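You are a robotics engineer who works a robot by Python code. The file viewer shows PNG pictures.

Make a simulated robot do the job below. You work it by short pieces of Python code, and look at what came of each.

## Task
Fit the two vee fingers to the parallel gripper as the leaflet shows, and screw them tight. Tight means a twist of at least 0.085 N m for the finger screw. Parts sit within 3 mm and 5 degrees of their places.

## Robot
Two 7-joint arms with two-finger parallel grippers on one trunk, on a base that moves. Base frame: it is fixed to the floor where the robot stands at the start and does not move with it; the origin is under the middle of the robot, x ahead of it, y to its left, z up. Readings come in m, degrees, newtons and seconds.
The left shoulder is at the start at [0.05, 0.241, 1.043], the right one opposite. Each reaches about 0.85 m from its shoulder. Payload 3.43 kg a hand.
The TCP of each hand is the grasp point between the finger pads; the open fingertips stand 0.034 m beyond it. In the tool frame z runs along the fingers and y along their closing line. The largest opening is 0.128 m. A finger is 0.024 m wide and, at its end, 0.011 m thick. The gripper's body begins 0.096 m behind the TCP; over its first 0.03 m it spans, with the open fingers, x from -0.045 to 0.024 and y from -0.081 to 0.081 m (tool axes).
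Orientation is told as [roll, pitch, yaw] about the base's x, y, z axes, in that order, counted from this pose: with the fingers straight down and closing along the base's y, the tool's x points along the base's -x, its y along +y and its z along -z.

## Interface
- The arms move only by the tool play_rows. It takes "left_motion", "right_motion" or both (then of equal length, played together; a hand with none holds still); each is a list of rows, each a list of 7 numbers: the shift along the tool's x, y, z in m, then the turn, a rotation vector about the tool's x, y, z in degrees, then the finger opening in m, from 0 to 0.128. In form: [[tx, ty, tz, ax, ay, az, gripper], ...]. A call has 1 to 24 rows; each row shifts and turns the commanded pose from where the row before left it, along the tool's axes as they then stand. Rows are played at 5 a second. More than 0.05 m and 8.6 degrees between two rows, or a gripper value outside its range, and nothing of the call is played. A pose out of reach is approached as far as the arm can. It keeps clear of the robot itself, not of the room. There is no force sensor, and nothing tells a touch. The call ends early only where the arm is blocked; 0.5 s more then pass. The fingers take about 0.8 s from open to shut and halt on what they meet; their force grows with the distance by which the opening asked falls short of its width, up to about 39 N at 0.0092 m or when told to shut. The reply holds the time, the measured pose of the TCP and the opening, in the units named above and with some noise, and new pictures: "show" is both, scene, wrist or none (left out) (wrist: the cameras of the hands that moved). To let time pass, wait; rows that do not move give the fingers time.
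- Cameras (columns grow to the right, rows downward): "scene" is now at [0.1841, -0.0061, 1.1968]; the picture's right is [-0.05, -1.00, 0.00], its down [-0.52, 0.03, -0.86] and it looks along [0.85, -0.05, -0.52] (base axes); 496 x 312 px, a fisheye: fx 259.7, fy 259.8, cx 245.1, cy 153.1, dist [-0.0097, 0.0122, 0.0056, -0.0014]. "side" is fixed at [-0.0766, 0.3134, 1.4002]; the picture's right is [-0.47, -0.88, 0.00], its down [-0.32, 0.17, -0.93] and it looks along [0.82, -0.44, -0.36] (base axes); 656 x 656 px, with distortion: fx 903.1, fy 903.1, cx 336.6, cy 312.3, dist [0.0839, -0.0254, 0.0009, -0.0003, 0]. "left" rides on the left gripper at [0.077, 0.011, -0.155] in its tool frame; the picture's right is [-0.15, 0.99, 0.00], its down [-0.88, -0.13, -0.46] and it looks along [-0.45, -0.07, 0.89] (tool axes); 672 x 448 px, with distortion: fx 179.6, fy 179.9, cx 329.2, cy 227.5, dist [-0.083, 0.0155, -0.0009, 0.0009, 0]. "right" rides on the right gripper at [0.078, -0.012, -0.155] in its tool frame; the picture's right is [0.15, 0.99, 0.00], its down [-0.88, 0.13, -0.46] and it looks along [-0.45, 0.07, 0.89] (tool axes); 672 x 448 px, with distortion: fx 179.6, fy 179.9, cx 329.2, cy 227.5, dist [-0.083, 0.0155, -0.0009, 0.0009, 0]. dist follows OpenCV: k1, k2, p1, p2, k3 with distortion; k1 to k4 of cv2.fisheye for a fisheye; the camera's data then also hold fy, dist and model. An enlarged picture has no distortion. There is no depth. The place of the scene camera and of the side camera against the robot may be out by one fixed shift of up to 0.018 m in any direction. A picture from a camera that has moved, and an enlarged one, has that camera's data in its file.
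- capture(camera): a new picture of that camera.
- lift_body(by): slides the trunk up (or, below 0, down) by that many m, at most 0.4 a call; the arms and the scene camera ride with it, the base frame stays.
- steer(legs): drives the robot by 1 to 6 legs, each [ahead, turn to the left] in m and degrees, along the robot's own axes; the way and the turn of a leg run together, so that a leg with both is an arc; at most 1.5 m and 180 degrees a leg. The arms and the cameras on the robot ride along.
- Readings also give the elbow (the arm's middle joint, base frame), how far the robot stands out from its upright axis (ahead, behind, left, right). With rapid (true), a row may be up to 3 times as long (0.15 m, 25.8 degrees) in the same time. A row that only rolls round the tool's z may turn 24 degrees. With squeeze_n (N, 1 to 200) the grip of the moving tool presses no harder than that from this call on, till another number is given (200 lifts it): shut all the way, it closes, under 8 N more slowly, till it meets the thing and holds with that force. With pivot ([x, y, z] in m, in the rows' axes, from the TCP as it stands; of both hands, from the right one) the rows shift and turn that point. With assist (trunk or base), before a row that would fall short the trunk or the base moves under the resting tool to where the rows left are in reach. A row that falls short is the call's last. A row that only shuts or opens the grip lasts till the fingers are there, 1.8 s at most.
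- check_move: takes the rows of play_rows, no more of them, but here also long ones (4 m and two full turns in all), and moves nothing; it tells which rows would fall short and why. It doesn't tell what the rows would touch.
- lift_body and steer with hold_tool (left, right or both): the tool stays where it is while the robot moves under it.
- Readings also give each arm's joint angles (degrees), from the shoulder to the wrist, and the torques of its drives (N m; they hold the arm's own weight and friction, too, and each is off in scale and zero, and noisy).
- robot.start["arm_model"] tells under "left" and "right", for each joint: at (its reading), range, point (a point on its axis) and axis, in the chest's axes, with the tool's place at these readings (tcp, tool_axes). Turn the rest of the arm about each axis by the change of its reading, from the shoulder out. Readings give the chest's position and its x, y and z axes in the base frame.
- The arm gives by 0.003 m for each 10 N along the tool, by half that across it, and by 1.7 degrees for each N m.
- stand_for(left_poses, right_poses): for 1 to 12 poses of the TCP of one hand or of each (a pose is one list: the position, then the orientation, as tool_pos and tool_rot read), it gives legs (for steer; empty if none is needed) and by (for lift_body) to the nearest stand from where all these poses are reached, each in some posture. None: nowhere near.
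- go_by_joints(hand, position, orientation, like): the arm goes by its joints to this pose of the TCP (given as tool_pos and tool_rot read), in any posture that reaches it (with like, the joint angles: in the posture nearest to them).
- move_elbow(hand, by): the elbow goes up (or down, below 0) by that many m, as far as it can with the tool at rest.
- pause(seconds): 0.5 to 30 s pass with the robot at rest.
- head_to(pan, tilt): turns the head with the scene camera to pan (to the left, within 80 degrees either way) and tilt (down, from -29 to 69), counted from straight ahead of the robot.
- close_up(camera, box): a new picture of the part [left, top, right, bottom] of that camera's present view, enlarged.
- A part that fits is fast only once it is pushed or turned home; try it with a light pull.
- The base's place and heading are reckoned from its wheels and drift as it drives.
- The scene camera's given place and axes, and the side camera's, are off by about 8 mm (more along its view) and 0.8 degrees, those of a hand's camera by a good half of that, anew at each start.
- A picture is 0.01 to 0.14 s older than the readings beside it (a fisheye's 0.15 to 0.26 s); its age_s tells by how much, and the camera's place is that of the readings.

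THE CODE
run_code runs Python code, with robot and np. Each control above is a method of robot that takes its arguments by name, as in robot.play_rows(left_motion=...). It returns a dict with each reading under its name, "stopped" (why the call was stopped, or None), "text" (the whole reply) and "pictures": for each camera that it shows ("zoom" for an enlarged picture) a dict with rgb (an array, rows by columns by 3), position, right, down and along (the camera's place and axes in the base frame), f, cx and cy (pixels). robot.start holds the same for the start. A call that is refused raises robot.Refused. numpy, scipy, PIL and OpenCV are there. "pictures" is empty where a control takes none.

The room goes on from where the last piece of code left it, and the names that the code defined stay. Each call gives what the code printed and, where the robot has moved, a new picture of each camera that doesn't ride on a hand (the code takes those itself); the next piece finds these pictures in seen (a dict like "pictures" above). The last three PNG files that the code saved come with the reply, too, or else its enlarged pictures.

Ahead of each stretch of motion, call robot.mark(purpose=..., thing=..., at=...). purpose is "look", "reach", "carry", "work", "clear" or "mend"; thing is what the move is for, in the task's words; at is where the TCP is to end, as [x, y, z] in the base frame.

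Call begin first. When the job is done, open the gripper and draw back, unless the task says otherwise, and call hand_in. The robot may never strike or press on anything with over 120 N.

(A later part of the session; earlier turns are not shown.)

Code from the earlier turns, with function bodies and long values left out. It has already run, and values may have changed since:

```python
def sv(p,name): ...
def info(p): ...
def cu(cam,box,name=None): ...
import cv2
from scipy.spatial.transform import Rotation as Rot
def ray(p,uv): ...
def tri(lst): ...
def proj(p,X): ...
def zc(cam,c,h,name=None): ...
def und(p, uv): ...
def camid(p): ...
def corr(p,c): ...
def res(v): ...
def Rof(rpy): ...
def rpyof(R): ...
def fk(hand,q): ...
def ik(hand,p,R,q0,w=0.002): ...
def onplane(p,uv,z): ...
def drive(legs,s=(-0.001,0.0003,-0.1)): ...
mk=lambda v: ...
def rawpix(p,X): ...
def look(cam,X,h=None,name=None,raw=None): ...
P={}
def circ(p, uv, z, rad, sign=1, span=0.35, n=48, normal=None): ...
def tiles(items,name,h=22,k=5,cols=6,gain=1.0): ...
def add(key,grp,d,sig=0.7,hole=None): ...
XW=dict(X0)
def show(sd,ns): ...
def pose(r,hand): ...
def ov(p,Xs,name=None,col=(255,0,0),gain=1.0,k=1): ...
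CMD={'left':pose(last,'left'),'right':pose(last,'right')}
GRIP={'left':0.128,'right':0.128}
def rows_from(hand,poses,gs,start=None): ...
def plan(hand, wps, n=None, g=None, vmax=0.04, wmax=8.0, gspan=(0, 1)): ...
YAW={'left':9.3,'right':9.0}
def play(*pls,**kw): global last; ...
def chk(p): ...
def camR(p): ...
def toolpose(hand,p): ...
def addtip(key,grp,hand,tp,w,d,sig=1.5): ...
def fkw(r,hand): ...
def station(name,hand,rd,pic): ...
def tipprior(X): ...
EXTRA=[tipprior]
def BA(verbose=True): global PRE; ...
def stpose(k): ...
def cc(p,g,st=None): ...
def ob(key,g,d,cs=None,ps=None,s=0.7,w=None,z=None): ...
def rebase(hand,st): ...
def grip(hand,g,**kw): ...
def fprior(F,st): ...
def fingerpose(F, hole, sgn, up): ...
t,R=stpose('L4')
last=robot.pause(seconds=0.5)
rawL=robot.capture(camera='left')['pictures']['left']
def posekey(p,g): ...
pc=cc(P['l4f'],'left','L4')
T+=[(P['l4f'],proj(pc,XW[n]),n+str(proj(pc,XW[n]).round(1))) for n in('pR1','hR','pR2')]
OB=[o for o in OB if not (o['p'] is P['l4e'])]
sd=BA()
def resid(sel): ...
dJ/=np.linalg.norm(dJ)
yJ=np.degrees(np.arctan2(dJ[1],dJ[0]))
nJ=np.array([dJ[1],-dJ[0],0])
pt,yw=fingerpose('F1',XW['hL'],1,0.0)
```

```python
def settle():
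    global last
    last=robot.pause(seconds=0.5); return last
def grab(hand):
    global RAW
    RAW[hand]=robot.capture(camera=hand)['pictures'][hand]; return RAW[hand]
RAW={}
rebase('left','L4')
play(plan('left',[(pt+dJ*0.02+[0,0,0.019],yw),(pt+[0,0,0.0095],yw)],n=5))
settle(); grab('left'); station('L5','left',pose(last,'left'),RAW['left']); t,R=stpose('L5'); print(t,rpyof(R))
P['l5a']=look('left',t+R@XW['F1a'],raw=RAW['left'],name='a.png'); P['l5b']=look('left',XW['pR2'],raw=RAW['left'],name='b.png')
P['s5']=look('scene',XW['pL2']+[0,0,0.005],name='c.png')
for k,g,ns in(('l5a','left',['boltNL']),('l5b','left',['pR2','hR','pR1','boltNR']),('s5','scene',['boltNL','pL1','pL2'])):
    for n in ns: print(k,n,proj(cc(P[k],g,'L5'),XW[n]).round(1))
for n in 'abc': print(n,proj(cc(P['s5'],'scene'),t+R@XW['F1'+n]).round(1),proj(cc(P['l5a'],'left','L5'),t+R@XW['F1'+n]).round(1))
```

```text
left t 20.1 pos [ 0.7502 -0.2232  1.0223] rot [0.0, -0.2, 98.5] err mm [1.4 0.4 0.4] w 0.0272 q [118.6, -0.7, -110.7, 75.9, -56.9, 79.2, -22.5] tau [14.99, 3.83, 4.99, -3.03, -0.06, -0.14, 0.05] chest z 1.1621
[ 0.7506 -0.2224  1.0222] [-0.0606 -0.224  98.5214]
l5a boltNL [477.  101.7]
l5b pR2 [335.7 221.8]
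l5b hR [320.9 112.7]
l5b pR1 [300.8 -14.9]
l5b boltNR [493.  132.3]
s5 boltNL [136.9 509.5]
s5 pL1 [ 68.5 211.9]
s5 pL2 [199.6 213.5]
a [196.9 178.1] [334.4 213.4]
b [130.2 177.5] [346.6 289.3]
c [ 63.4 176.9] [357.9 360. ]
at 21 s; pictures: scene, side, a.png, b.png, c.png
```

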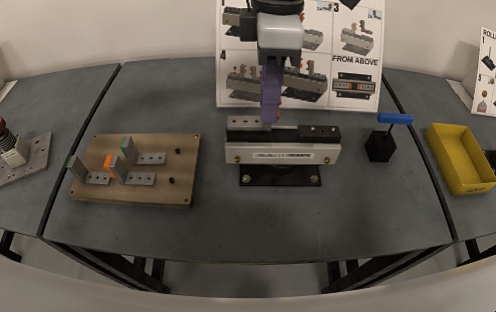

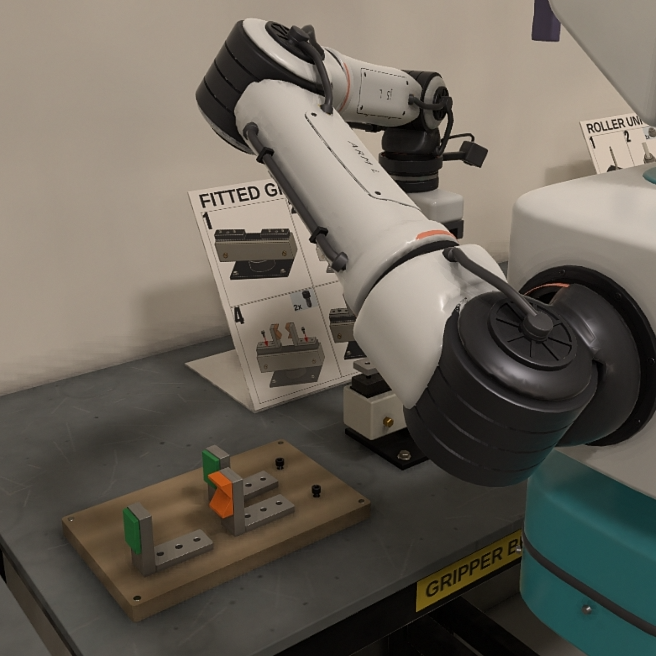

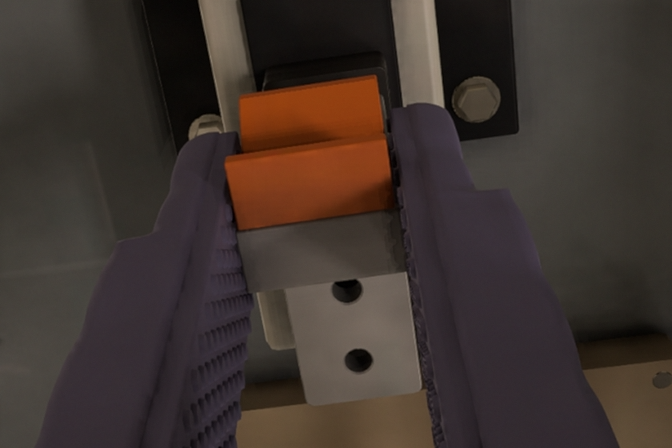

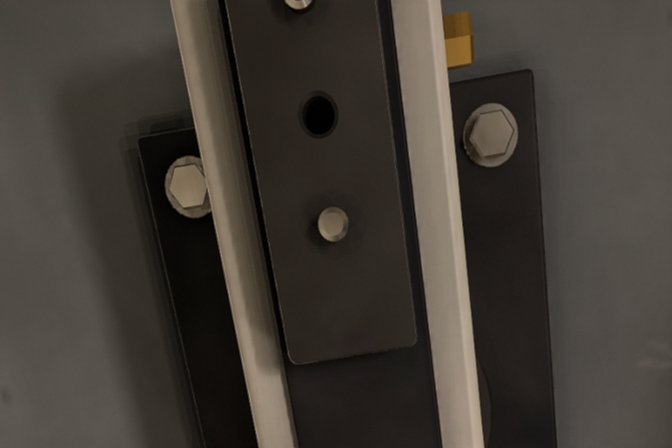

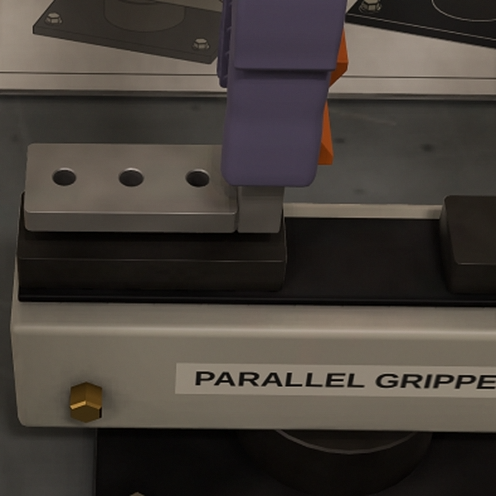

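```python
P['s5b']=look('scene',XW['hR'],name='b.png')
pc=cc(P['s5b'],'scene')
T=[]
T+=ob('l5b','left',dict(pR2=(332.5,223.3),hR=(319.2,114.2),boltNR=(491.5,133)),cs='L5',s=0.6)
T+=ob('l5a','left',dict(boltNL=(477,101.5)),cs='L5')
T+=ob('l5a','left',dict(F1c=(358,360)),cs='L5',ps='L5',z=(t+R@XW['F1b'])[2])
T+=ob('s5','scene',dict(F1a=(197.5,178),F1b=(131,177.5),F1c=(64,177)),ps='L5',z=(t+R@XW['F1b'])[2])
T+=[(P['s5b'],proj(pc,XW[n]),n+str(proj(pc,XW[n]).round(1))) for n in('pR2','hR','pR1','boltNR')]
tiles(T,'a.png',h=26,k=4,gain=2.0,cols=6)
```

```text
at 21 s; pictures: b.png, a.png
```

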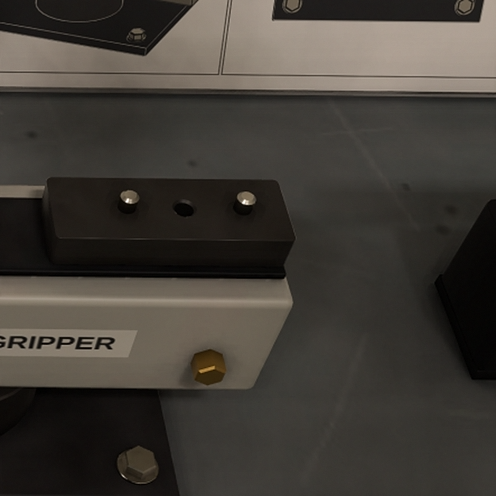

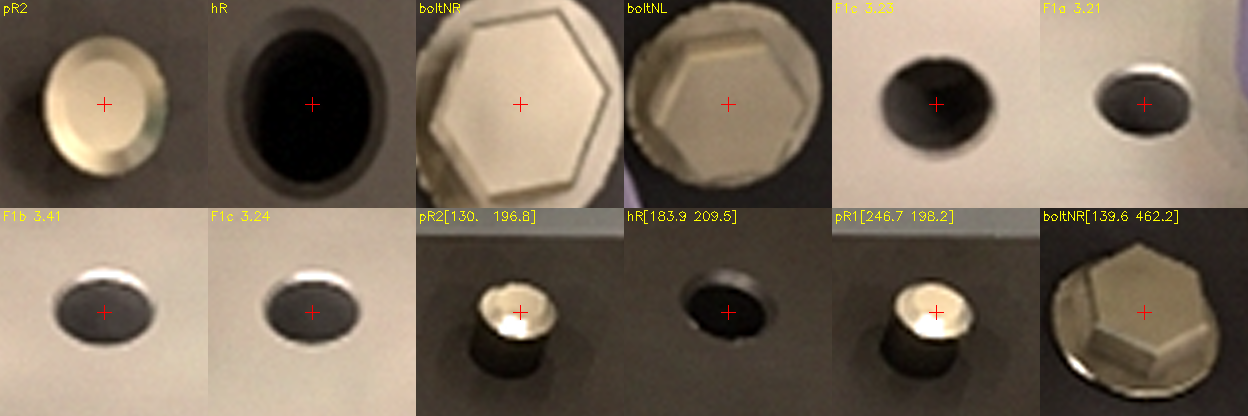

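```python
OB=[o for o in OB if not (o['p'] is P['l5b'])]
ob('l5b','left',dict(pR2=(332.5,223.3),hR=(318.2,114.0),boltNR=(491.5,133)),cs='L5',s=0.6)
ob('s5b','scene',dict(pR2=(129.5,195),hR=(183.7,208),pR1=(246.3,196.5),boltNR=(140.5,460.5)))
sd=BA(); resid(lambda o:o['cs']=='L5' or o['ps']=='L5' or o['p'] is P['s5b'])
B=np.stack([nJ,dJ,[0,0,1]])
def foff(F,st,pins):
    t,R=stpose(st)
    for n,pn in zip('abc',pins): print(n,pn,'u,v,z off mm',(B@(t+R@XW[F+n]-XW[pn])*1000).round(2))
    print(t,rpyof(R))
foff('F1','L5',['pL2','hL','pL1'])
pt,yw=fingerpose('F1',XW['hL'],1,0.0); print(pt,yw)
```

```text
cost 76.0 n 215 it 3
side [ 0.84  3.41 -2.63] [-0.14  0.17 -0.01] +- [2.15 1.86 1.14] [0.1  0.14 0.08]
scene [ 9.88 20.33 -8.16] [ 0.62  0.24 -0.19] +- [0.8  1.12 0.94] [0.12 0.08 0.07]
left [-0.65  1.07 -0.22] [-0.47  0.08  0.11] +- [0.36 0.37 0.96] [0.07 0.08 0.08]
right [-3.53 -1.39 -2.7 ] [ 0.08  0.34 -0.15] +- [0.43 0.47 1.03] [0.09 0.08 0.1 ]
L2 [0.27 0.22 0.28] [ 0.04 -0.06  0.04]
L3 [-0.18 -0.08 -0.15] [0.   0.01 0.02]
L4 [ 0.27 -0.11 -0.24] [-0.03  0.07  0.01]
L5 [-0.24 -0.12 -0.21] [-0.   -0.03 -0.03]
bad [('scene0', None, 'pR2', 3.4), ('left', 'L4', 'boltNR', 2.3)]
left L5 boltNL [ 0.7 -0.8] | left L5 F1c [0.1 0. ] | scene None F1a [-0.  -0.1] | scene None F1b [0.1 0. ] | scene None F1c [-0.   0.1] | left L5 pR2 [-0.3  0.1] | left L5 hR [0.1 0. ] | left L5 boltNR [0.  0.2] | scene None pR2 [-0.3 -0.3] | scene None hR [-0.1 -0. ] | scene None pR1 [-0.2 -0.2] | scene None boltNR [ 0.8 -0.3] | 
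a pL2 u,v,z off mm [ 1.47  1.12 12.11]
b hL u,v,z off mm [ 1.39  1.11 17.66]
c pL1 u,v,z off mm [ 1.34  1.07 12.1 ]
[ 0.7503 -0.2225  1.022 ] [-0.0886 -0.2178 98.4876]
[ 0.749  -0.2236  1.0125] 98.1605397899945
at 21 s; pictures: none, as the robot has not moved
```

```python
def nudge(hand,d,dyaw=0,n=2,g=None,**kw):
    # relative move in base axes, orientation kept (but for a yaw change)
    p,R=CMD[hand]; g=GRIP[hand] if g is None else g
    poses=[(p+np.array(d)*(i+1)/n,Rot.from_euler('z',dyaw*(i+1)/n,degrees=True).as_matrix()@R) for i in range(n)]
    gs=[GRIP[hand]+(g-GRIP[hand])*(i+1)/n for i in range(n)]
    return play(dict(hand=hand,rows=rows_from(hand,poses,gs),end=poses[-1],yaw=YAW[hand]+dyaw,g=g),**kw)
def track(pa,pb,uv,h=14,s=14):
    # where the patch at uv of picture pa is in picture pb (sub-pixel)
    A=cv2.cvtColor(pa['rgb'],cv2.COLOR_RGB2GRAY).astype(np.float32); B_=cv2.cvtColor(pb[0]['rgb'],cv2.COLOR_RGB2GRAY).astype(np.float32)
    tm=cv2.getRectSubPix(A,(2*h+1,2*h+1),tuple(map(float,uv))); c=np.round(pb[1]); sr=cv2.getRectSubPix(B_,(2*(h+s)+1,2*(h+s)+1),tuple(map(float,c)))
    m=cv2.matchTemplate(sr,tm,cv2.TM_CCOEFF_NORMED); j,i=np.unravel_index(m.argmax(),m.shape); j=min(max(j,1),2*s-1); i=min(max(i,1),2*s-1)
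    dx=(m[j,i-1]-m[j,i+1])/(2*(m[j,i-1]-2*m[j,i]+m[j,i+1])); dy=(m[j-1,i]-m[j+1,i])/(2*(m[j-1,i]-2*m[j,i]+m[j+1,i]))
    return c+[i-s+dx,j-s+dy],m.max()
def retrack(old,new,g,cs=None,ps=None):
    out=[]
    for o in [o for o in OB if o['p'] is P[old]]:
        X=XW[o['n']]+[0,o['dy'],0]
        if o['ps']: t_,R_=stpose(ps); X=t_+R_@X
        u,q=track(P[old],(P[new],proj(cc(P[new],g,cs),X)),o['uv'])
        if q>0.8: OB.append(dict(o,p=P[new],uv=u,cs=cs,ps=ps if o['ps'] else None)); out.append((P[new],u,o['n']+' %.2f'%q))
        else: print('lost',o['n'],q)
    return out
rebase('left','L5')
nudge('left',pt+[0,0,0.0062]-CMD['left'][0],dyaw=-0.1)
settle(); grab('left'); station('L6','left',pose(last,'left'),RAW['left']); t,R=stpose('L6')
P['l6a']=look('left',t+R@XW['F1a'],raw=RAW['left']); P['l6b']=look('left',XW['pR2'],raw=RAW['left'])
P['s6']=look('scene',XW['pL2']+[0,0,0.005],name='c.png'); P['s6b']=look('scene',XW['hR'])
T=retrack('l5a','l6a','left','L6','L6')+retrack('l5b','l6b','left','L6')+retrack('s5','s6','scene',None,'L6')+retrack('s5b','s6b','scene')
sd=BA(False); resid(lambda o:o['cs']=='L6' or o['ps']=='L6'); foff('F1','L6',['pL2','hL','pL1'])
```

```text
left t 21.3 pos [ 0.7497 -0.2241  1.0192] rot [0.0, -0.2, 98.5] err mm [ 0.7 -0.5  0.5] w 0.0272 q [118.4, -0.8, -110.8, 76.3, -57.1, 78.8, -22.2] tau [15.43, 3.33, 5.03, -3.1, -0.08, -0.08, 0.12] chest z 1.1621
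left L6 boltNL [ 0.3 -0.4] | left L6 F1c [-0.2  0.2] | left L6 pR2 [-0.1  0.1] | left L6 hR [0.2 0.1] | left L6 boltNR [-0.  0.] | scene None F1a [ 0. -0.] | scene None F1b [-0. -0.] | scene None F1c [0.1 0.1] | 
a pL2 u,v,z off mm [-0.03  0.02  8.72]
b hL u,v,z off mm [-0.09  0.01 14.26]
c pL1 u,v,z off mm [-0.13 -0.03  8.7 ]
[ 0.7491 -0.2238  1.0187] [-0.0655 -0.2322 98.4655]
at 22 s; pictures: scene, side, c.png
```

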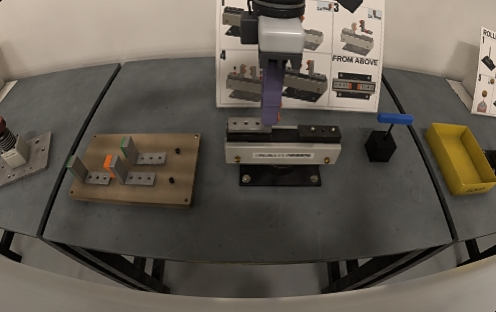

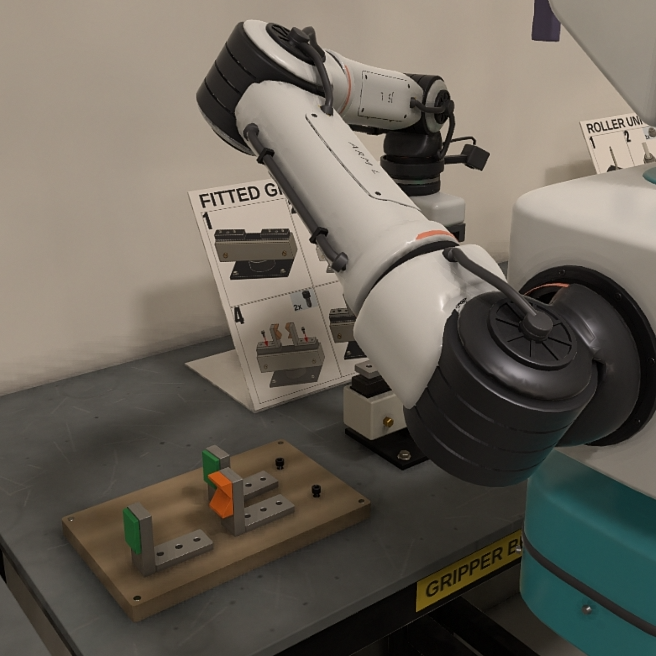

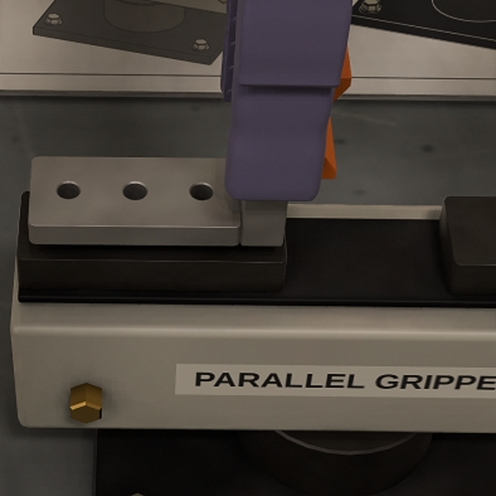

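```python
def remeasure(new,old,F,pins,keys):
    settle(); grab('left'); station('L'+new,'left',pose(last,'left'),RAW['left']); t,R=stpose('L'+new)
    for k,(cam,X) in keys.items():
        kk=k.replace('#',new); X=X(t,R) if callable(X) else X
        P[kk]=look(cam,X,raw=RAW['left'] if cam=='left' else None)
        retrack(k.replace('#',old),kk,cam,'L'+new if cam=='left' else None,'L'+new)
    BA(False); resid(lambda o:o['cs']=='L'+new or o['ps']=='L'+new); foff(F,'L'+new,pins)
K1={'l#a':('left',lambda t,R:t+R@XW['F1a']),'l#b':('left',XW['pR2'].copy()),'s#':('scene',XW['pL2']+[0,0,0.005]),'s#b':('scene',XW['hR'].copy())}
rebase('left','L6')
nudge('left',[0,0,-0.0078],n=4)
remeasure('7','6','F1',['pL2','hL','pL1'],K1); sv(P['s7'],'a.png'); sv(P['l7a'],'b.png')
```

```text
left t 22.9 pos [ 0.7493 -0.2238  1.0126] rot [0.0, -0.1, 98.6] err mm [ 0.2 -0.   1.7] w 0.0272 q [118.4, -1.0, -112.0, 76.7, -56.6, 77.4, -22.3] tau [14.21, 2.07, 4.53, -3.0, 0.02, -0.06, 0.08] chest z 1.1625
left L7 boltNL [-0.  -0.2] | left L7 F1c [ 0. -0.] | left L7 pR2 [-0.3  0.1] | left L7 hR [ 0.3 -0.1] | left L7 boltNR [-0.3  0. ] | scene None F1a [ 0.1 -0.1] | scene None F1b [-0. -0.] | scene None F1c [-0.   0.1] | 
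a pL2 u,v,z off mm [0.14 0.07 2.22]
b hL u,v,z off mm [0.07 0.06 7.76]
c pL1 u,v,z off mm [0.01 0.02 2.2 ]
[ 0.7493 -0.2236  1.0121] [-0.0303 -0.2218 98.4851]
at 23 s; pictures: scene, side, a.png, b.png
```

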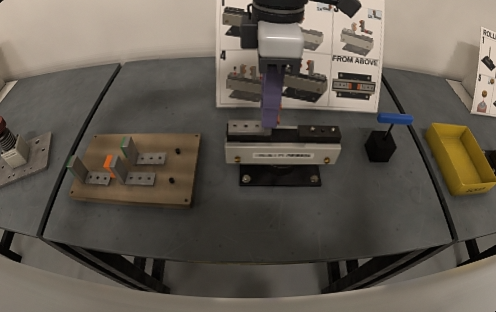

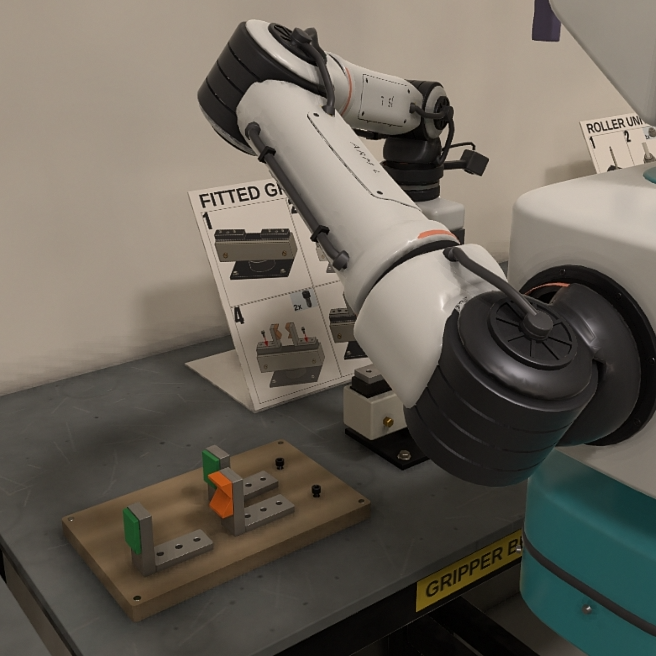

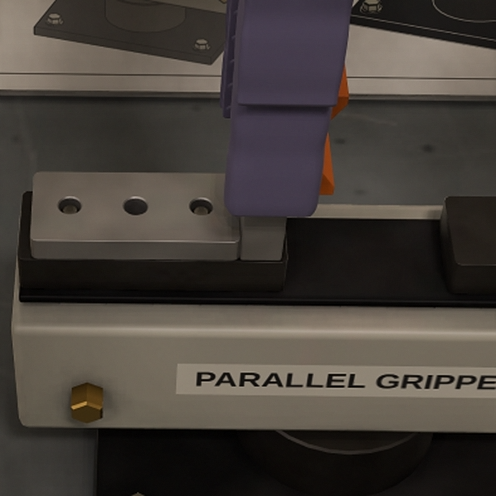

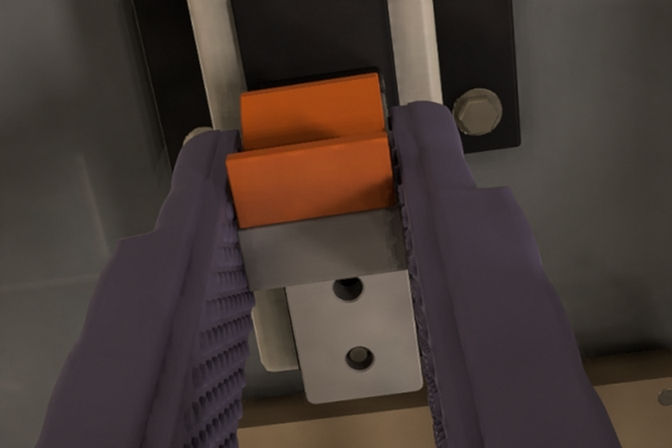

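```python
pc=cc(P['l2a'],'left','tool')
for uv in[(440,210),(456,214),(470,240),(497,293),(533,293),(560,330),(625,448)]:
    o,d=ray(pc,uv); X=o+d*(0.0115-o[0])/d[0]; print(uv,'thick',round((X[1]-0.025)*1000,1),'above tip',round((0.034-X[2])*1000,1))
def upr(F):
    d=XW[F+'a']-XW[F+'c']; d[2]=0; d/=np.linalg.norm(d); return XW[F+'b']+0.036*d,d
gO2,dO2=upr('O2'); gG2,dG2=upr('G2'); nO2=np.array([dO2[1],-dO2[0],0]); yO2=np.degrees(np.arctan2(dO2[1],dO2[0]))
print(gO2,yO2,'G2 rel',(gG2-gO2)@nO2,(gG2-gO2)@dO2,np.degrees(np.arctan2(dG2[1],dG2[0])),(XW['O2t2']+XW['O2t3'])/2)
```

```text
(440, 210) thick 8.5 above tip -0.4
(456, 214) thick 10.9 above tip 3.1
(470, 240) thick 11.1 above tip 17.6
(497, 293) thick 11.1 above tip 41.8
(533, 293) thick 16.2 above tip 43.7
(560, 330) thick 16.8 above tip 57.5
(625, 448) thick 16.3 above tip 89.6
[0.6509 0.0394 0.8744] 98.59858954923132 G2 rel 0.04679045193368189 -0.012209901487755638 101.48653556896276 [0.6512 0.0396 0.9281]
at 23 s; pictures: none, as the robot has not moved
```

```python
p0=CMD['left'][0]
robot.mark(purpose='clear',thing='left vee finger',at=[float(x) for x in p0+[0,0,0.05]])
grip('left',0.035)
robot.mark(purpose='reach',thing='right vee finger',at=[float(gO2[0]),float(gO2[1]),0.931])
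hov=np.r_[gO2[:2],0.98]
pl=plan('left',[(p0+[0,0,0.03],YAW['left']),(p0+dJ*0.015+[0,0,0.055],YAW['left']),(np.r_[(p0*0.35+hov*0.65)[:2],1.04],yO2),(hov,yO2)],vmax=0.035); print(len(pl['rows']),chk(pl))
play(pl); settle(); grab('left'); station('L8','left',pose(last,'left'),RAW['left'])
P['l8a']=look('left',XW['O2a']+[0.015,0,0.01],raw=RAW['left'],name='a.png'); P['l8b']=look('left',(XW['S1']+XW['S2'])/2,h=62,raw=RAW['left'],name='b.png')
P['s8']=look('scene',XW['pL2']+[0,0,0.015],name='c.png')
```

```text
left t 24.2 pos [ 0.7484 -0.2232  1.0107] rot [-0.1, 0.0, 98.2] err mm [-0.7  0.6 -0.2] w 0.0351 q [118.2, -1.0, -112.0, 76.7, -56.7, 77.4, -22.5] tau [15.1, 3.14, 4.82, -3.15, -0.06, 0.01, 0.08] chest z 1.1624
11 every row is in reach
left t 26.8 pos [0.6517 0.0401 0.9792] rot [0.1, 0.2, 98.2] err mm [ 0.8  0.7 -0.8] w 0.0351 q [126.5, 49.5, -123.6, 117.4, -71.2, 76.1, -32.3] tau [11.14, -2.38, 5.5, -2.08, -0.05, 0.01, 0.1] chest z 1.162
at 27 s; pictures: scene, side, a.png, b.png, c.png
```

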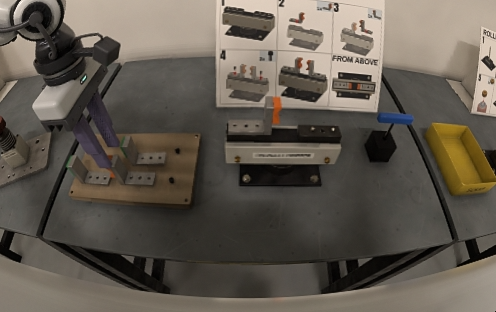

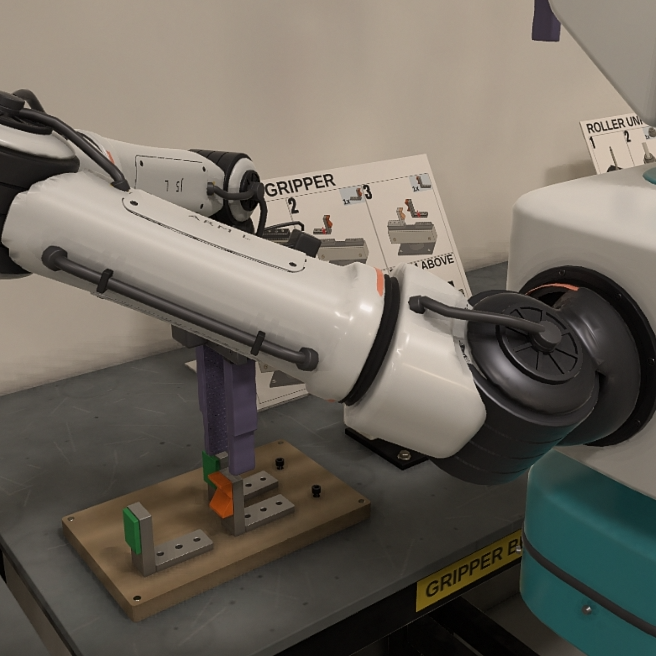

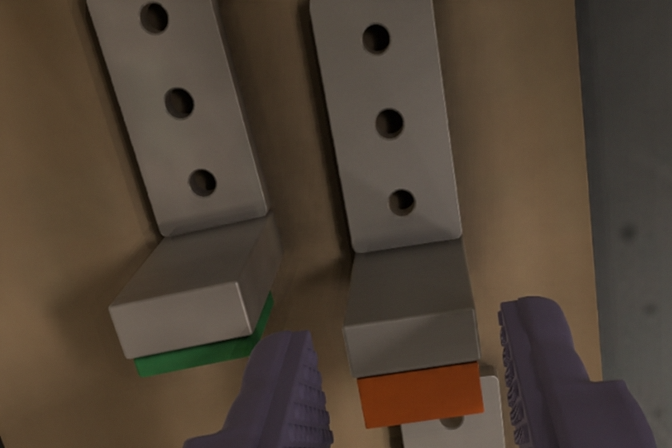

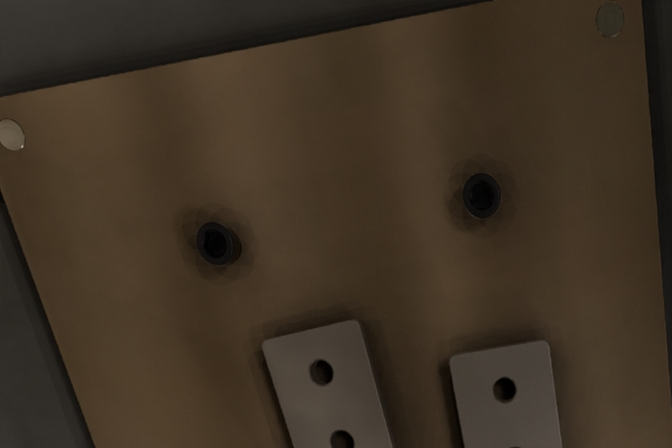

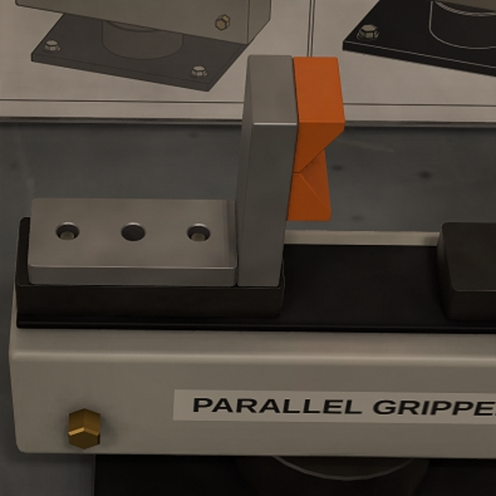

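```python
T=ob('l8a','left',dict(O2c=(376,38),O2b=(389,123),O2a=(401,202),G2c=(153,18),G2b=(179,103),G2a=(202,183)),cs='L8',z=0.874)
T+=ob('l8b','left',dict(G2c=(321,372),O2c=(504,389),S1=(481,195),S2=(214,242),rivNR=(609.5,20),rivFR=(10,134)),cs='L8',z=0.874,s=1.0)
tiles(T,'a.png',h=30,k=3,gain=2.5)
sd=BA(); resid(lambda o:o['cs']=='L8')
gO2,dO2=upr('O2'); yO2=np.degrees(np.arctan2(dO2[1],dO2[0])); gO2[2]=0.9305; rebase('left','L8'); print(gO2,yO2,CMD['left'][0])
play(plan('left',[(gO2+[0,0,0.03],yO2),(gO2,yO2)],n=5))
grip('left',0.0)
settle(); grab('left'); station('L9','left',pose(last,'left'),RAW['left'])
P['l9']=look('left',XW['O2b'],raw=RAW['left'],name='b.png'); P['side9']=look('side',XW['O2b']+[0,0,0.01],name='c.png')
```

```text
cost 84.2 n 251 it 3
side [ 1.21  3.21 -2.  ] [-0.16  0.13 -0.02] +- [2.11 1.83 1.08] [0.09 0.13 0.08]
scene [ 9.86 20.27 -7.79] [ 0.62  0.22 -0.18] +- [0.73 1.05 0.87] [0.11 0.07 0.06]
left [-0.66  1.08 -0.03] [-0.47  0.09  0.07] +- [0.34 0.35 0.93] [0.06 0.08 0.07]
right [-3.56 -1.46 -2.41] [ 0.06  0.35 -0.17] +- [0.43 0.46 1.01] [0.08 0.08 0.09]
L5 [-0.13  0.03 -0.19] [-0.01 -0.04 -0.03]
L6 [-0.02 -0.07 -0.39] [-0.01 -0.03  0.01]
L7 [-0.19 -0.28  0.49] [ 0.    0.04 -0.04]
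L8 [-0.31  0.22 -0.05] [0.   0.01 0.08]
bad [('scene0', None, 'pR2', 3.3), ('left', 'L4', 'boltNR', 2.5)]
left L8 O2c [ 0. -0.] | left L8 O2b [0. 0.] | left L8 O2a [-0.   0.2] | left L8 G2c [-0. -0.] | left L8 G2b [ 0.  -0.2] | left L8 G2a [-0.  0.] | left L8 G2c [-0.1 -0.1] | left L8 O2c [-0.1  0.1] | left L8 S1 [ 0.4 -0. ] | left L8 S2 [ 0.3 -0.4] | left L8 rivNR [0.4 0.5] | left L8 rivFR [ 0.2 -0. ] | 
[0.6511 0.0394 0.9305] 98.59740290877993 [0.6513 0.0395 0.9792]
left t 28.7 pos [0.6508 0.0389 0.932 ] rot [0.2, 0.0, 98.6] err mm [-0.3 -0.5  1.5] w 0.0351 q [119.1, 49.7, -123.9, 118.2, -78.2, 72.2, -29.3] tau [11.97, -1.01, 5.01, -1.67, -0.06, -0.09, 0.09] chest z 1.1617
left t 29.5 pos [0.6509 0.0389 0.932 ] rot [0.2, 0.0, 98.6] err mm [-0.2 -0.5  1.5] w 0.0272 q [119.1, 49.7, -123.9, 118.2, -78.2, 72.1, -29.3] tau [11.88, -1.82, 5.14, -1.53, 0.05, 0.01, 0.09] chest z 1.1617
at 30 s; pictures: scene, side, a.png, b.png, c.png
```

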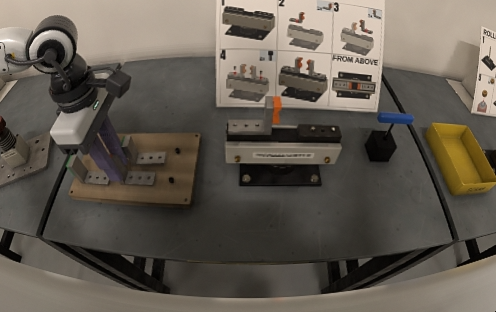

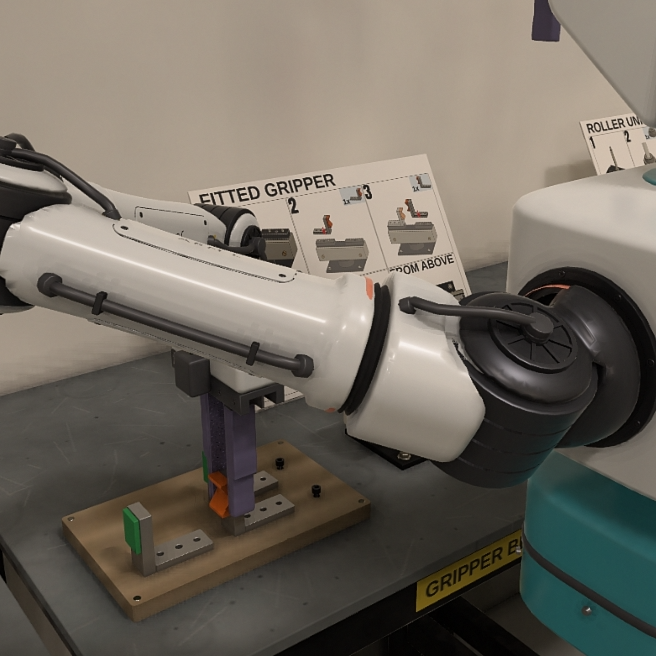

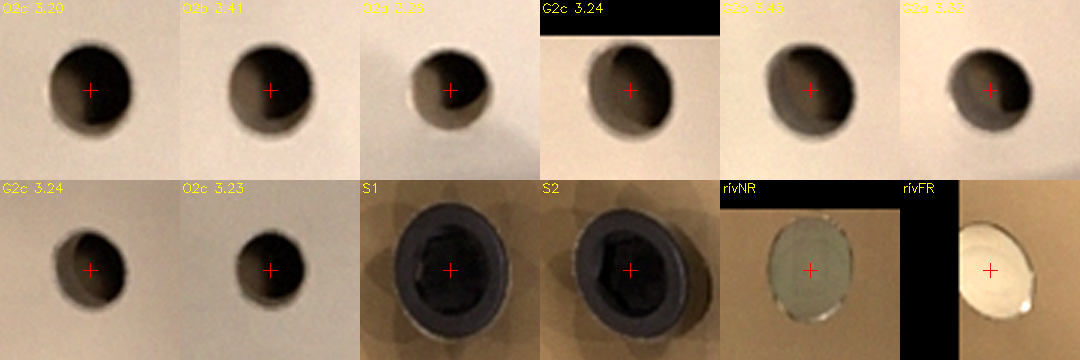

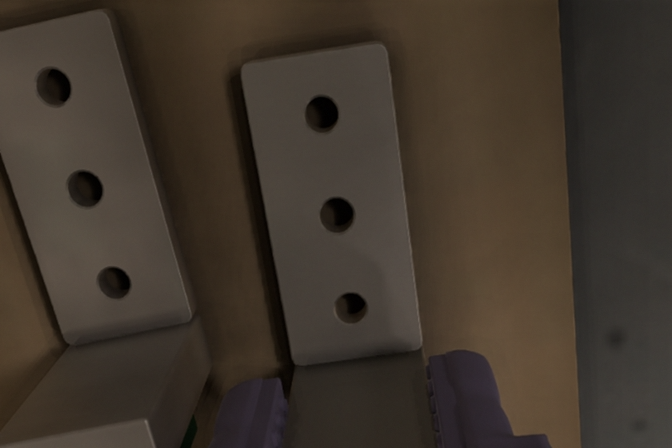

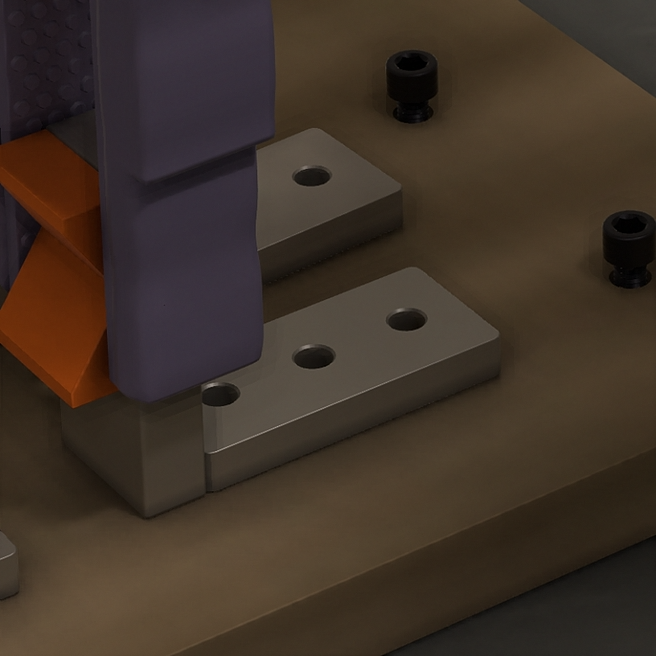

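```python
T=ob('l9','left',dict(G2c=(54,87),G2b=(85,188),G2a=(114,282)),cs='L9',z=0.874)
T+=ob('l9','left',dict(F2c=(321.5,113.5),F2b=(337,214),F2a=(351,307)),cs='L9',ps='L9',z=0.874)
T+=ob('side9','side',dict(F2c=(406,319),F2b=(314,356)),ps='L9',z=0.874)
T+=ob('side9','side',dict(G2c=(311.5,176)),z=0.874)
EXTRA.append(fprior('F2','L9'))
sd=BA(); resid(lambda o:o['cs']=='L9' or o['ps']=='L9'); show(sd,['F2a','F2b','F2c'])
pt,yw=fingerpose('F2',XW['hR'],-1,0.0); print(pt,yw)
rebase('left','L9'); p0=CMD['left'][0]
robot.mark(purpose='carry',thing='right vee finger',at=[float(x) for x in pt])
f0=lambda u,v,z: pt+nJ*u+dJ*v+[0,0,z]
print('start rel',B@(p0-pt))
pl=plan('left',[(p0+[0,0,0.045],yw),(p0-dJ*0.003+[0,0,0.085],yw),(p0-dJ*0.06+[0,0,0.113],yw),(f0(-0.062,0.04,0.03),yw),(f0(-0.04,0.002,0.028),yw),(f0(-0.008,0,0.021),yw),(f0(0,0,0.011),yw)],vmax=0.035)
print(len(pl['rows']),chk(pl))
p,R=CMD['left']
for r_ in pl['rows']:
    p=p+R@r_[:3]; R=R@Rot.from_rotvec(r_[3:6],degrees=True).as_matrix(); print((B@(p-pt)*1000).round(0),end=' ')
tiles(T,'a.png',h=30,k=3,gain=2.0)
```

```text
cost 87.6 n 260 it 3
side [ 1.6   3.89 -1.94] [-0.12  0.11 -0.  ] +- [2.09 1.75 1.05] [0.09 0.13 0.08]
scene [ 9.9  20.06 -7.78] [ 0.6   0.22 -0.19] +- [0.71 1.04 0.86] [0.11 0.07 0.06]
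left [-0.68  1.09 -0.02] [-0.46  0.1   0.07] +- [0.34 0.35 0.93] [0.06 0.08 0.07]
right [-3.56 -1.46 -2.41] [ 0.06  0.35 -0.18] +- [0.43 0.46 1.  ] [0.08 0.08 0.09]
L6 [-0.02 -0.07 -0.39] [-0.01 -0.03  0.01]
L7 [-0.19 -0.28  0.49] [ 0.    0.04 -0.04]
L8 [-0.35  0.18 -0.05] [0.   0.02 0.07]
L9 [0.14 0.16 0.22] [ 0.   -0.01  0.02]
bad [('scene0', None, 'pR2', 3.3), ('left', 'L4', 'boltNR', 2.5)]
left L9 G2c [ 0.1 -0.1] | left L9 G2b [ 0.  -0.1] | left L9 G2a [-0.1  0.1] | left L9 F2c [-0.1  0. ] | left L9 F2b [ 0.1 -0. ] | left L9 F2a [0.1 0.1] | side None F2c [ 0.2 -0. ] | side None F2b [-0.1 -0.3] | 
F2a [16.9  0.1 56.7] [0.34 0.16 0.97]
F2b [35.9  0.1 56.9] [0.33 0.16 0.97]
F2c [54.9  0.2 57. ] [0.32 0.17 0.97]
[ 0.7583 -0.2866  1.0136] 98.62030260592002
start rel [-0.058   0.3382 -0.0823]
15 every row is in reach
[-58. 338. -70.] [-58. 338. -40.] [-58. 336.  -2.] [-58. 316.  20.] [-58. 278.  31.] [-59. 243.  31.] [-61. 207.  31.] [-63. 170.  31.] [-65. 133.  31.] [-66.  96.  30.] [-64.  62.  30.] [-59.  28.  30.] [-38.   2.  28.] [-8. -0. 21.] [ 0.  0. 11.]
at 30 s; pictures: scene, side, a.png
```

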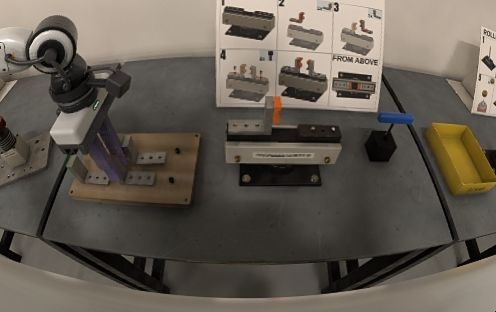

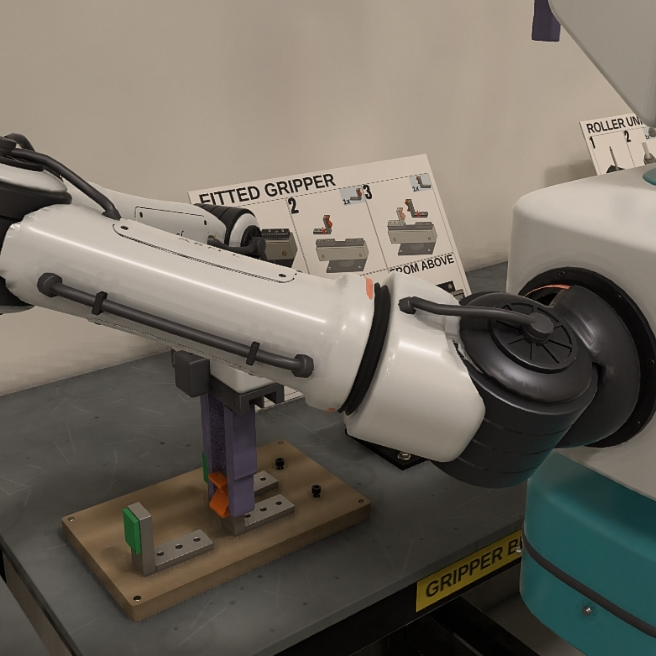

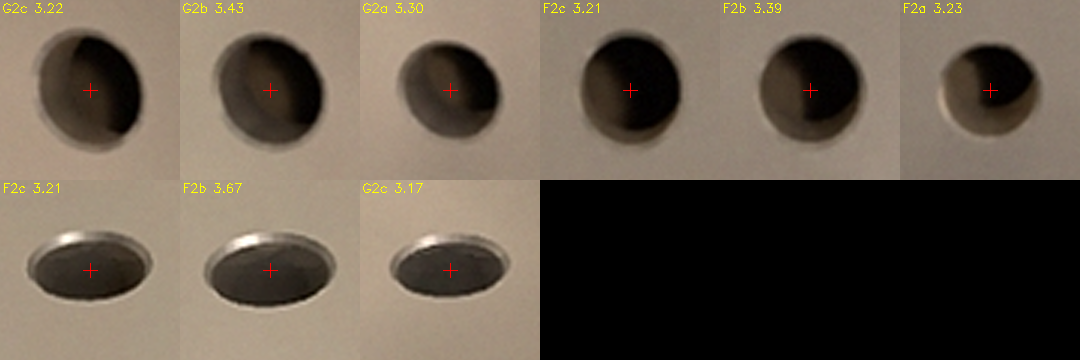

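```python
CMD['right']=pose(last,'right'); YAW['right']=rpyof(CMD['right'][1])[2]
u0=XW['hL']@nJ; v0=XW['hL']@dJ; print(u0,v0,XW['keyhole']@nJ,XW['keyhole']@dJ)
wait=XW['keyhole']-nJ*0.05-dJ*0.11; wait[2]=1.12
pr=plan('right',[(wait,yJ-180)],n=len(pl['rows']),g=0.04); print(len(pr['rows']))
print(robot.check_move(left_motion=pl['rows'],right_motion=pr['rows'])['text'])
```

```text
0.7080596623911976 -0.2943027431310107 0.7384373205249836 -0.593077834080748
15
every row is in reach
at 30 s; pictures: scene, side
```

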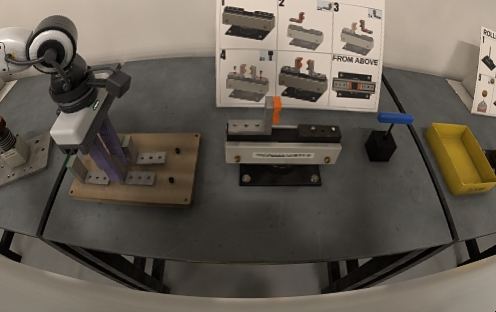

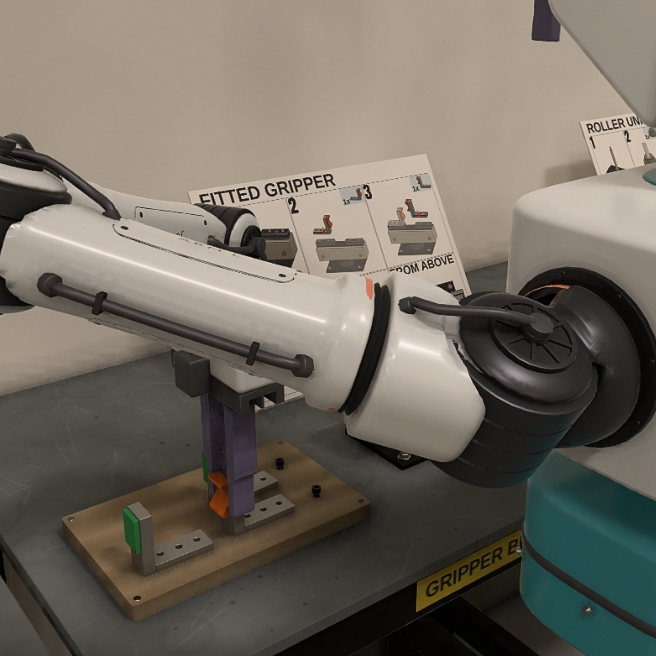

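```python
play(pl,pr); settle(); grab('left'); station('L10','left',pose(last,'left'),RAW['left']); t,R=stpose('L10')
grab('right'); station('R10','right',pose(last,'right'),RAW['right'])
P['l10a']=look('left',t+R@XW['F2b'],raw=RAW['left'],name='a.png')
P['s10']=look('scene',XW['pR2']+[0,0,0.005],name='b.png'); P['s10b']=look('scene',XW['hL']-[0,0,0.03],name='c.png')
P['r10a']=look('right',XW['keyhole']+[0,0,0.05],raw=RAW['right'])
```

```text
left t 33.5 pos [ 0.7585 -0.2868  1.025 ] rot [-0.3, 0.1, 98.7] err mm [ 0.2 -0.2  0.4] w 0.0272 q [115.2, -11.8, -107.1, 62.2, -57.8, 83.2, -22.1] tau [15.9, 4.8, 4.5, -3.2, -0.08, -0.1, 0.1] chest z 1.163
right t 33.5 pos [ 0.7835 -0.5953  1.12  ] rot [0.2, 0.2, -81.4] err mm [-0.3 -0.4  0. ] w 0.0396 q [145.6, 63.0, -129.0, 89.8, -67.4, 102.4, -68.3] tau [6.45, -7.9, 6.28, -1.58, -0.05, -0.07, -0.01] chest z 1.163
at 34 s; pictures: scene, side, a.png, b.png, c.png
```

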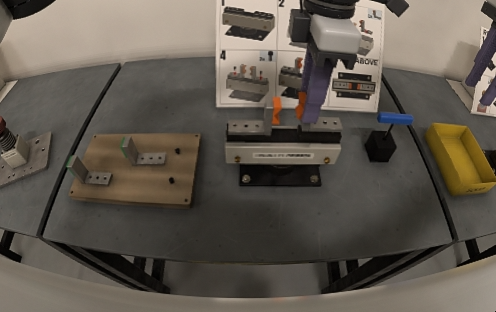

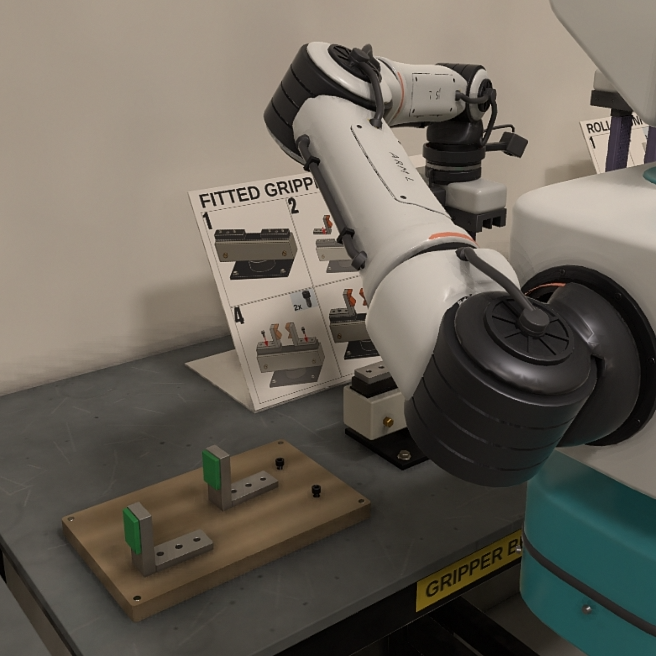

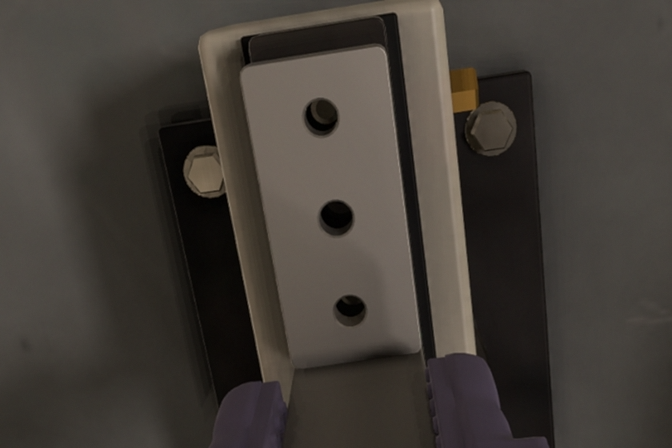

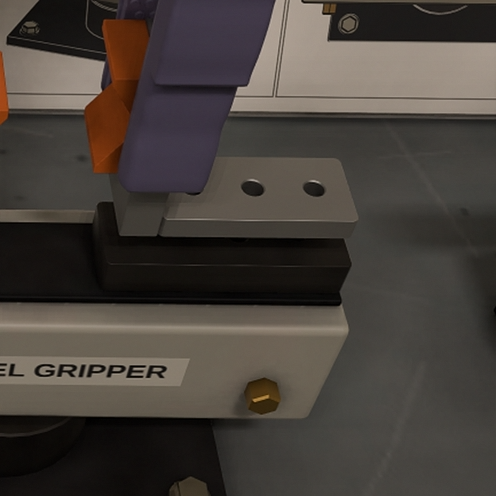

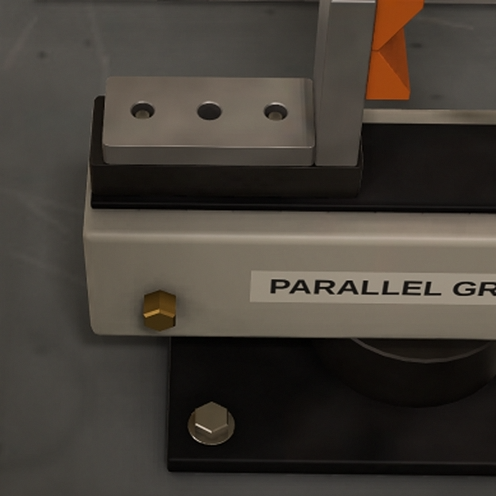

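```python
def ob2(key,g,d,z,cs=None,ps=None,rad=0.0033):
    out=[]
    for n,uv in d.items():
        uv,rr=circ(cc(P[key],g,cs),uv,z,rad); out+=ob(key,g,{n:uv},cs=cs,ps=ps,s=0.4,z=z) if n[:2] not in('F1','F2') else []
    return out
zF=(t+R@XW['F2b'])[2]
P['s10c']=look('scene',XW['boltNR'])
T=ob('l10a','left',dict(F2c=(321.5,116),F2b=(336.5,217),F2a=(350.5,310)),cs='L10',ps='L10',z=zF)
T+=ob('l10a','left',dict(boltNR=(491.5,130)),cs='L10')
T+=ob('s10','scene',dict(F2b=(252,188),F2c=(314,189)),ps='L10',z=zF)
T+=ob('s10b','scene',dict(boltNL=(210.5,416)))
T+=ob2('s10b','scene',dict(A1c=(142.5,110),A1b=(209,110.5),A1a=(275,111)),XW['hL'][2]+0.0078)
u=proj(cc(P['s10c'],'scene'),XW['boltNR']); T+=[(P['s10c'],u,'boltNR'+str(u.round(1)))]
u=proj(cc(P['l10a'],'left','L10'),XW['pR1']); T+=[(P['l10a'],u,'pR1'+str(u.round(1)))]
u=proj(cc(P['l10a'],'left','L10'),XW['pR2']); T+=[(P['l10a'],u,'pR2'+str(u.round(1)))]
tiles(T,'a.png',h=26,k=4,gain=2.0,cols=5)
```

```text
at 34 s; pictures: a.png
```

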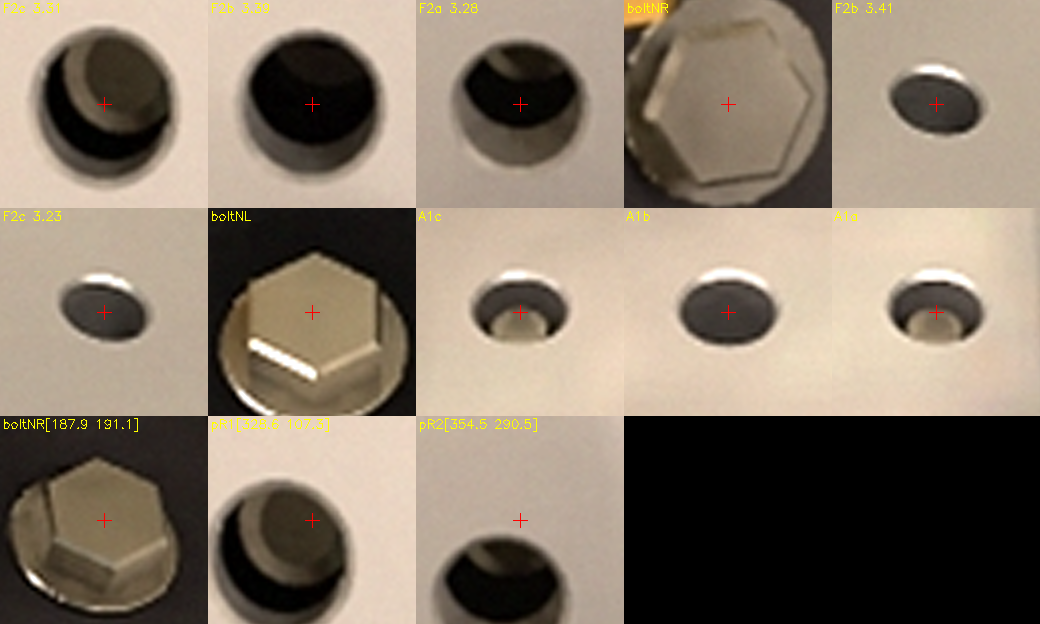

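```python
ob('l10a','left',dict(pR1=(325.9,109.7)),cs='L10',s=0.8); ob('s10c','scene',dict(boltNR=(188.3,189.8)))
def aprior(A,pins,h):
    def fn(X):
        return np.concatenate([np.r_[(X[A+n][:2]-X[p][:2])/0.00025,(X[A+n][2]-X[h][2]-0.0078)/0.0002] for n,p in zip('abc',pins)])
    return fn
EXTRA.append(aprior('A1',['pL2','hL','pL1'],'hL'))
sd=BA(); resid(lambda o:o['cs']=='L10' or o['ps']=='L10' or o['p'] is P['s10b']); foff('F2','L10',['pR2','hR','pR1'])
```

```text
cost 94.7 n 272 it 3
side [ 1.82  3.92 -2.07] [-0.11  0.09 -0.01] +- [2.08 1.73 1.02] [0.09 0.13 0.07]
scene [10.08 19.75 -7.84] [ 0.58  0.2  -0.23] +- [0.7  0.99 0.84] [0.1  0.07 0.05]
left [-0.72  1.01 -0.09] [-0.48  0.11  0.05] +- [0.33 0.35 0.92] [0.06 0.08 0.07]
right [-3.56 -1.52 -2.4 ] [ 0.04  0.36 -0.2 ] +- [0.43 0.46 1.  ] [0.08 0.08 0.09]
L8 [-0.33  0.16 -0.02] [0.   0.02 0.08]
L9 [0.14 0.16 0.42] [-0.    0.    0.01]
L10 [-0.38 -0.2  -0.33] [ 0.02  0.02 -0.02]
R10 [0. 0. 0.] [0. 0. 0.]
bad [('scene0', None, 'pR2', 3.3), ('left', 'L4', 'boltNR', 2.8)]
left L10 F2c [ 0.  -0.4] | left L10 F2b [0.3 0. ] | left L10 F2a [ 0.1 -0.1] | left L10 boltNR [-0.1 -0.4] | scene None F2b [-0.1  0.1] | scene None F2c [ 0.2 -0.1] | scene None boltNL [-1. -1.] | scene None A1c [0.1 0. ] | scene None A1b [ 0.1 -0. ] | scene None A1a [0.1 0. ] | left L10 pR1 [0.  0.5] | 
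a pR2 u,v,z off mm [ 0.31  0.09 14.11]
b hR u,v,z off mm [ 0.52  0.02 19.59]
c pR1 u,v,z off mm [ 0.58 -0.05 13.73]
[ 0.7586 -0.2863  1.0254] [-0.2916  0.1696 98.762 ]
at 34 s; pictures: none, as the robot has not moved
```

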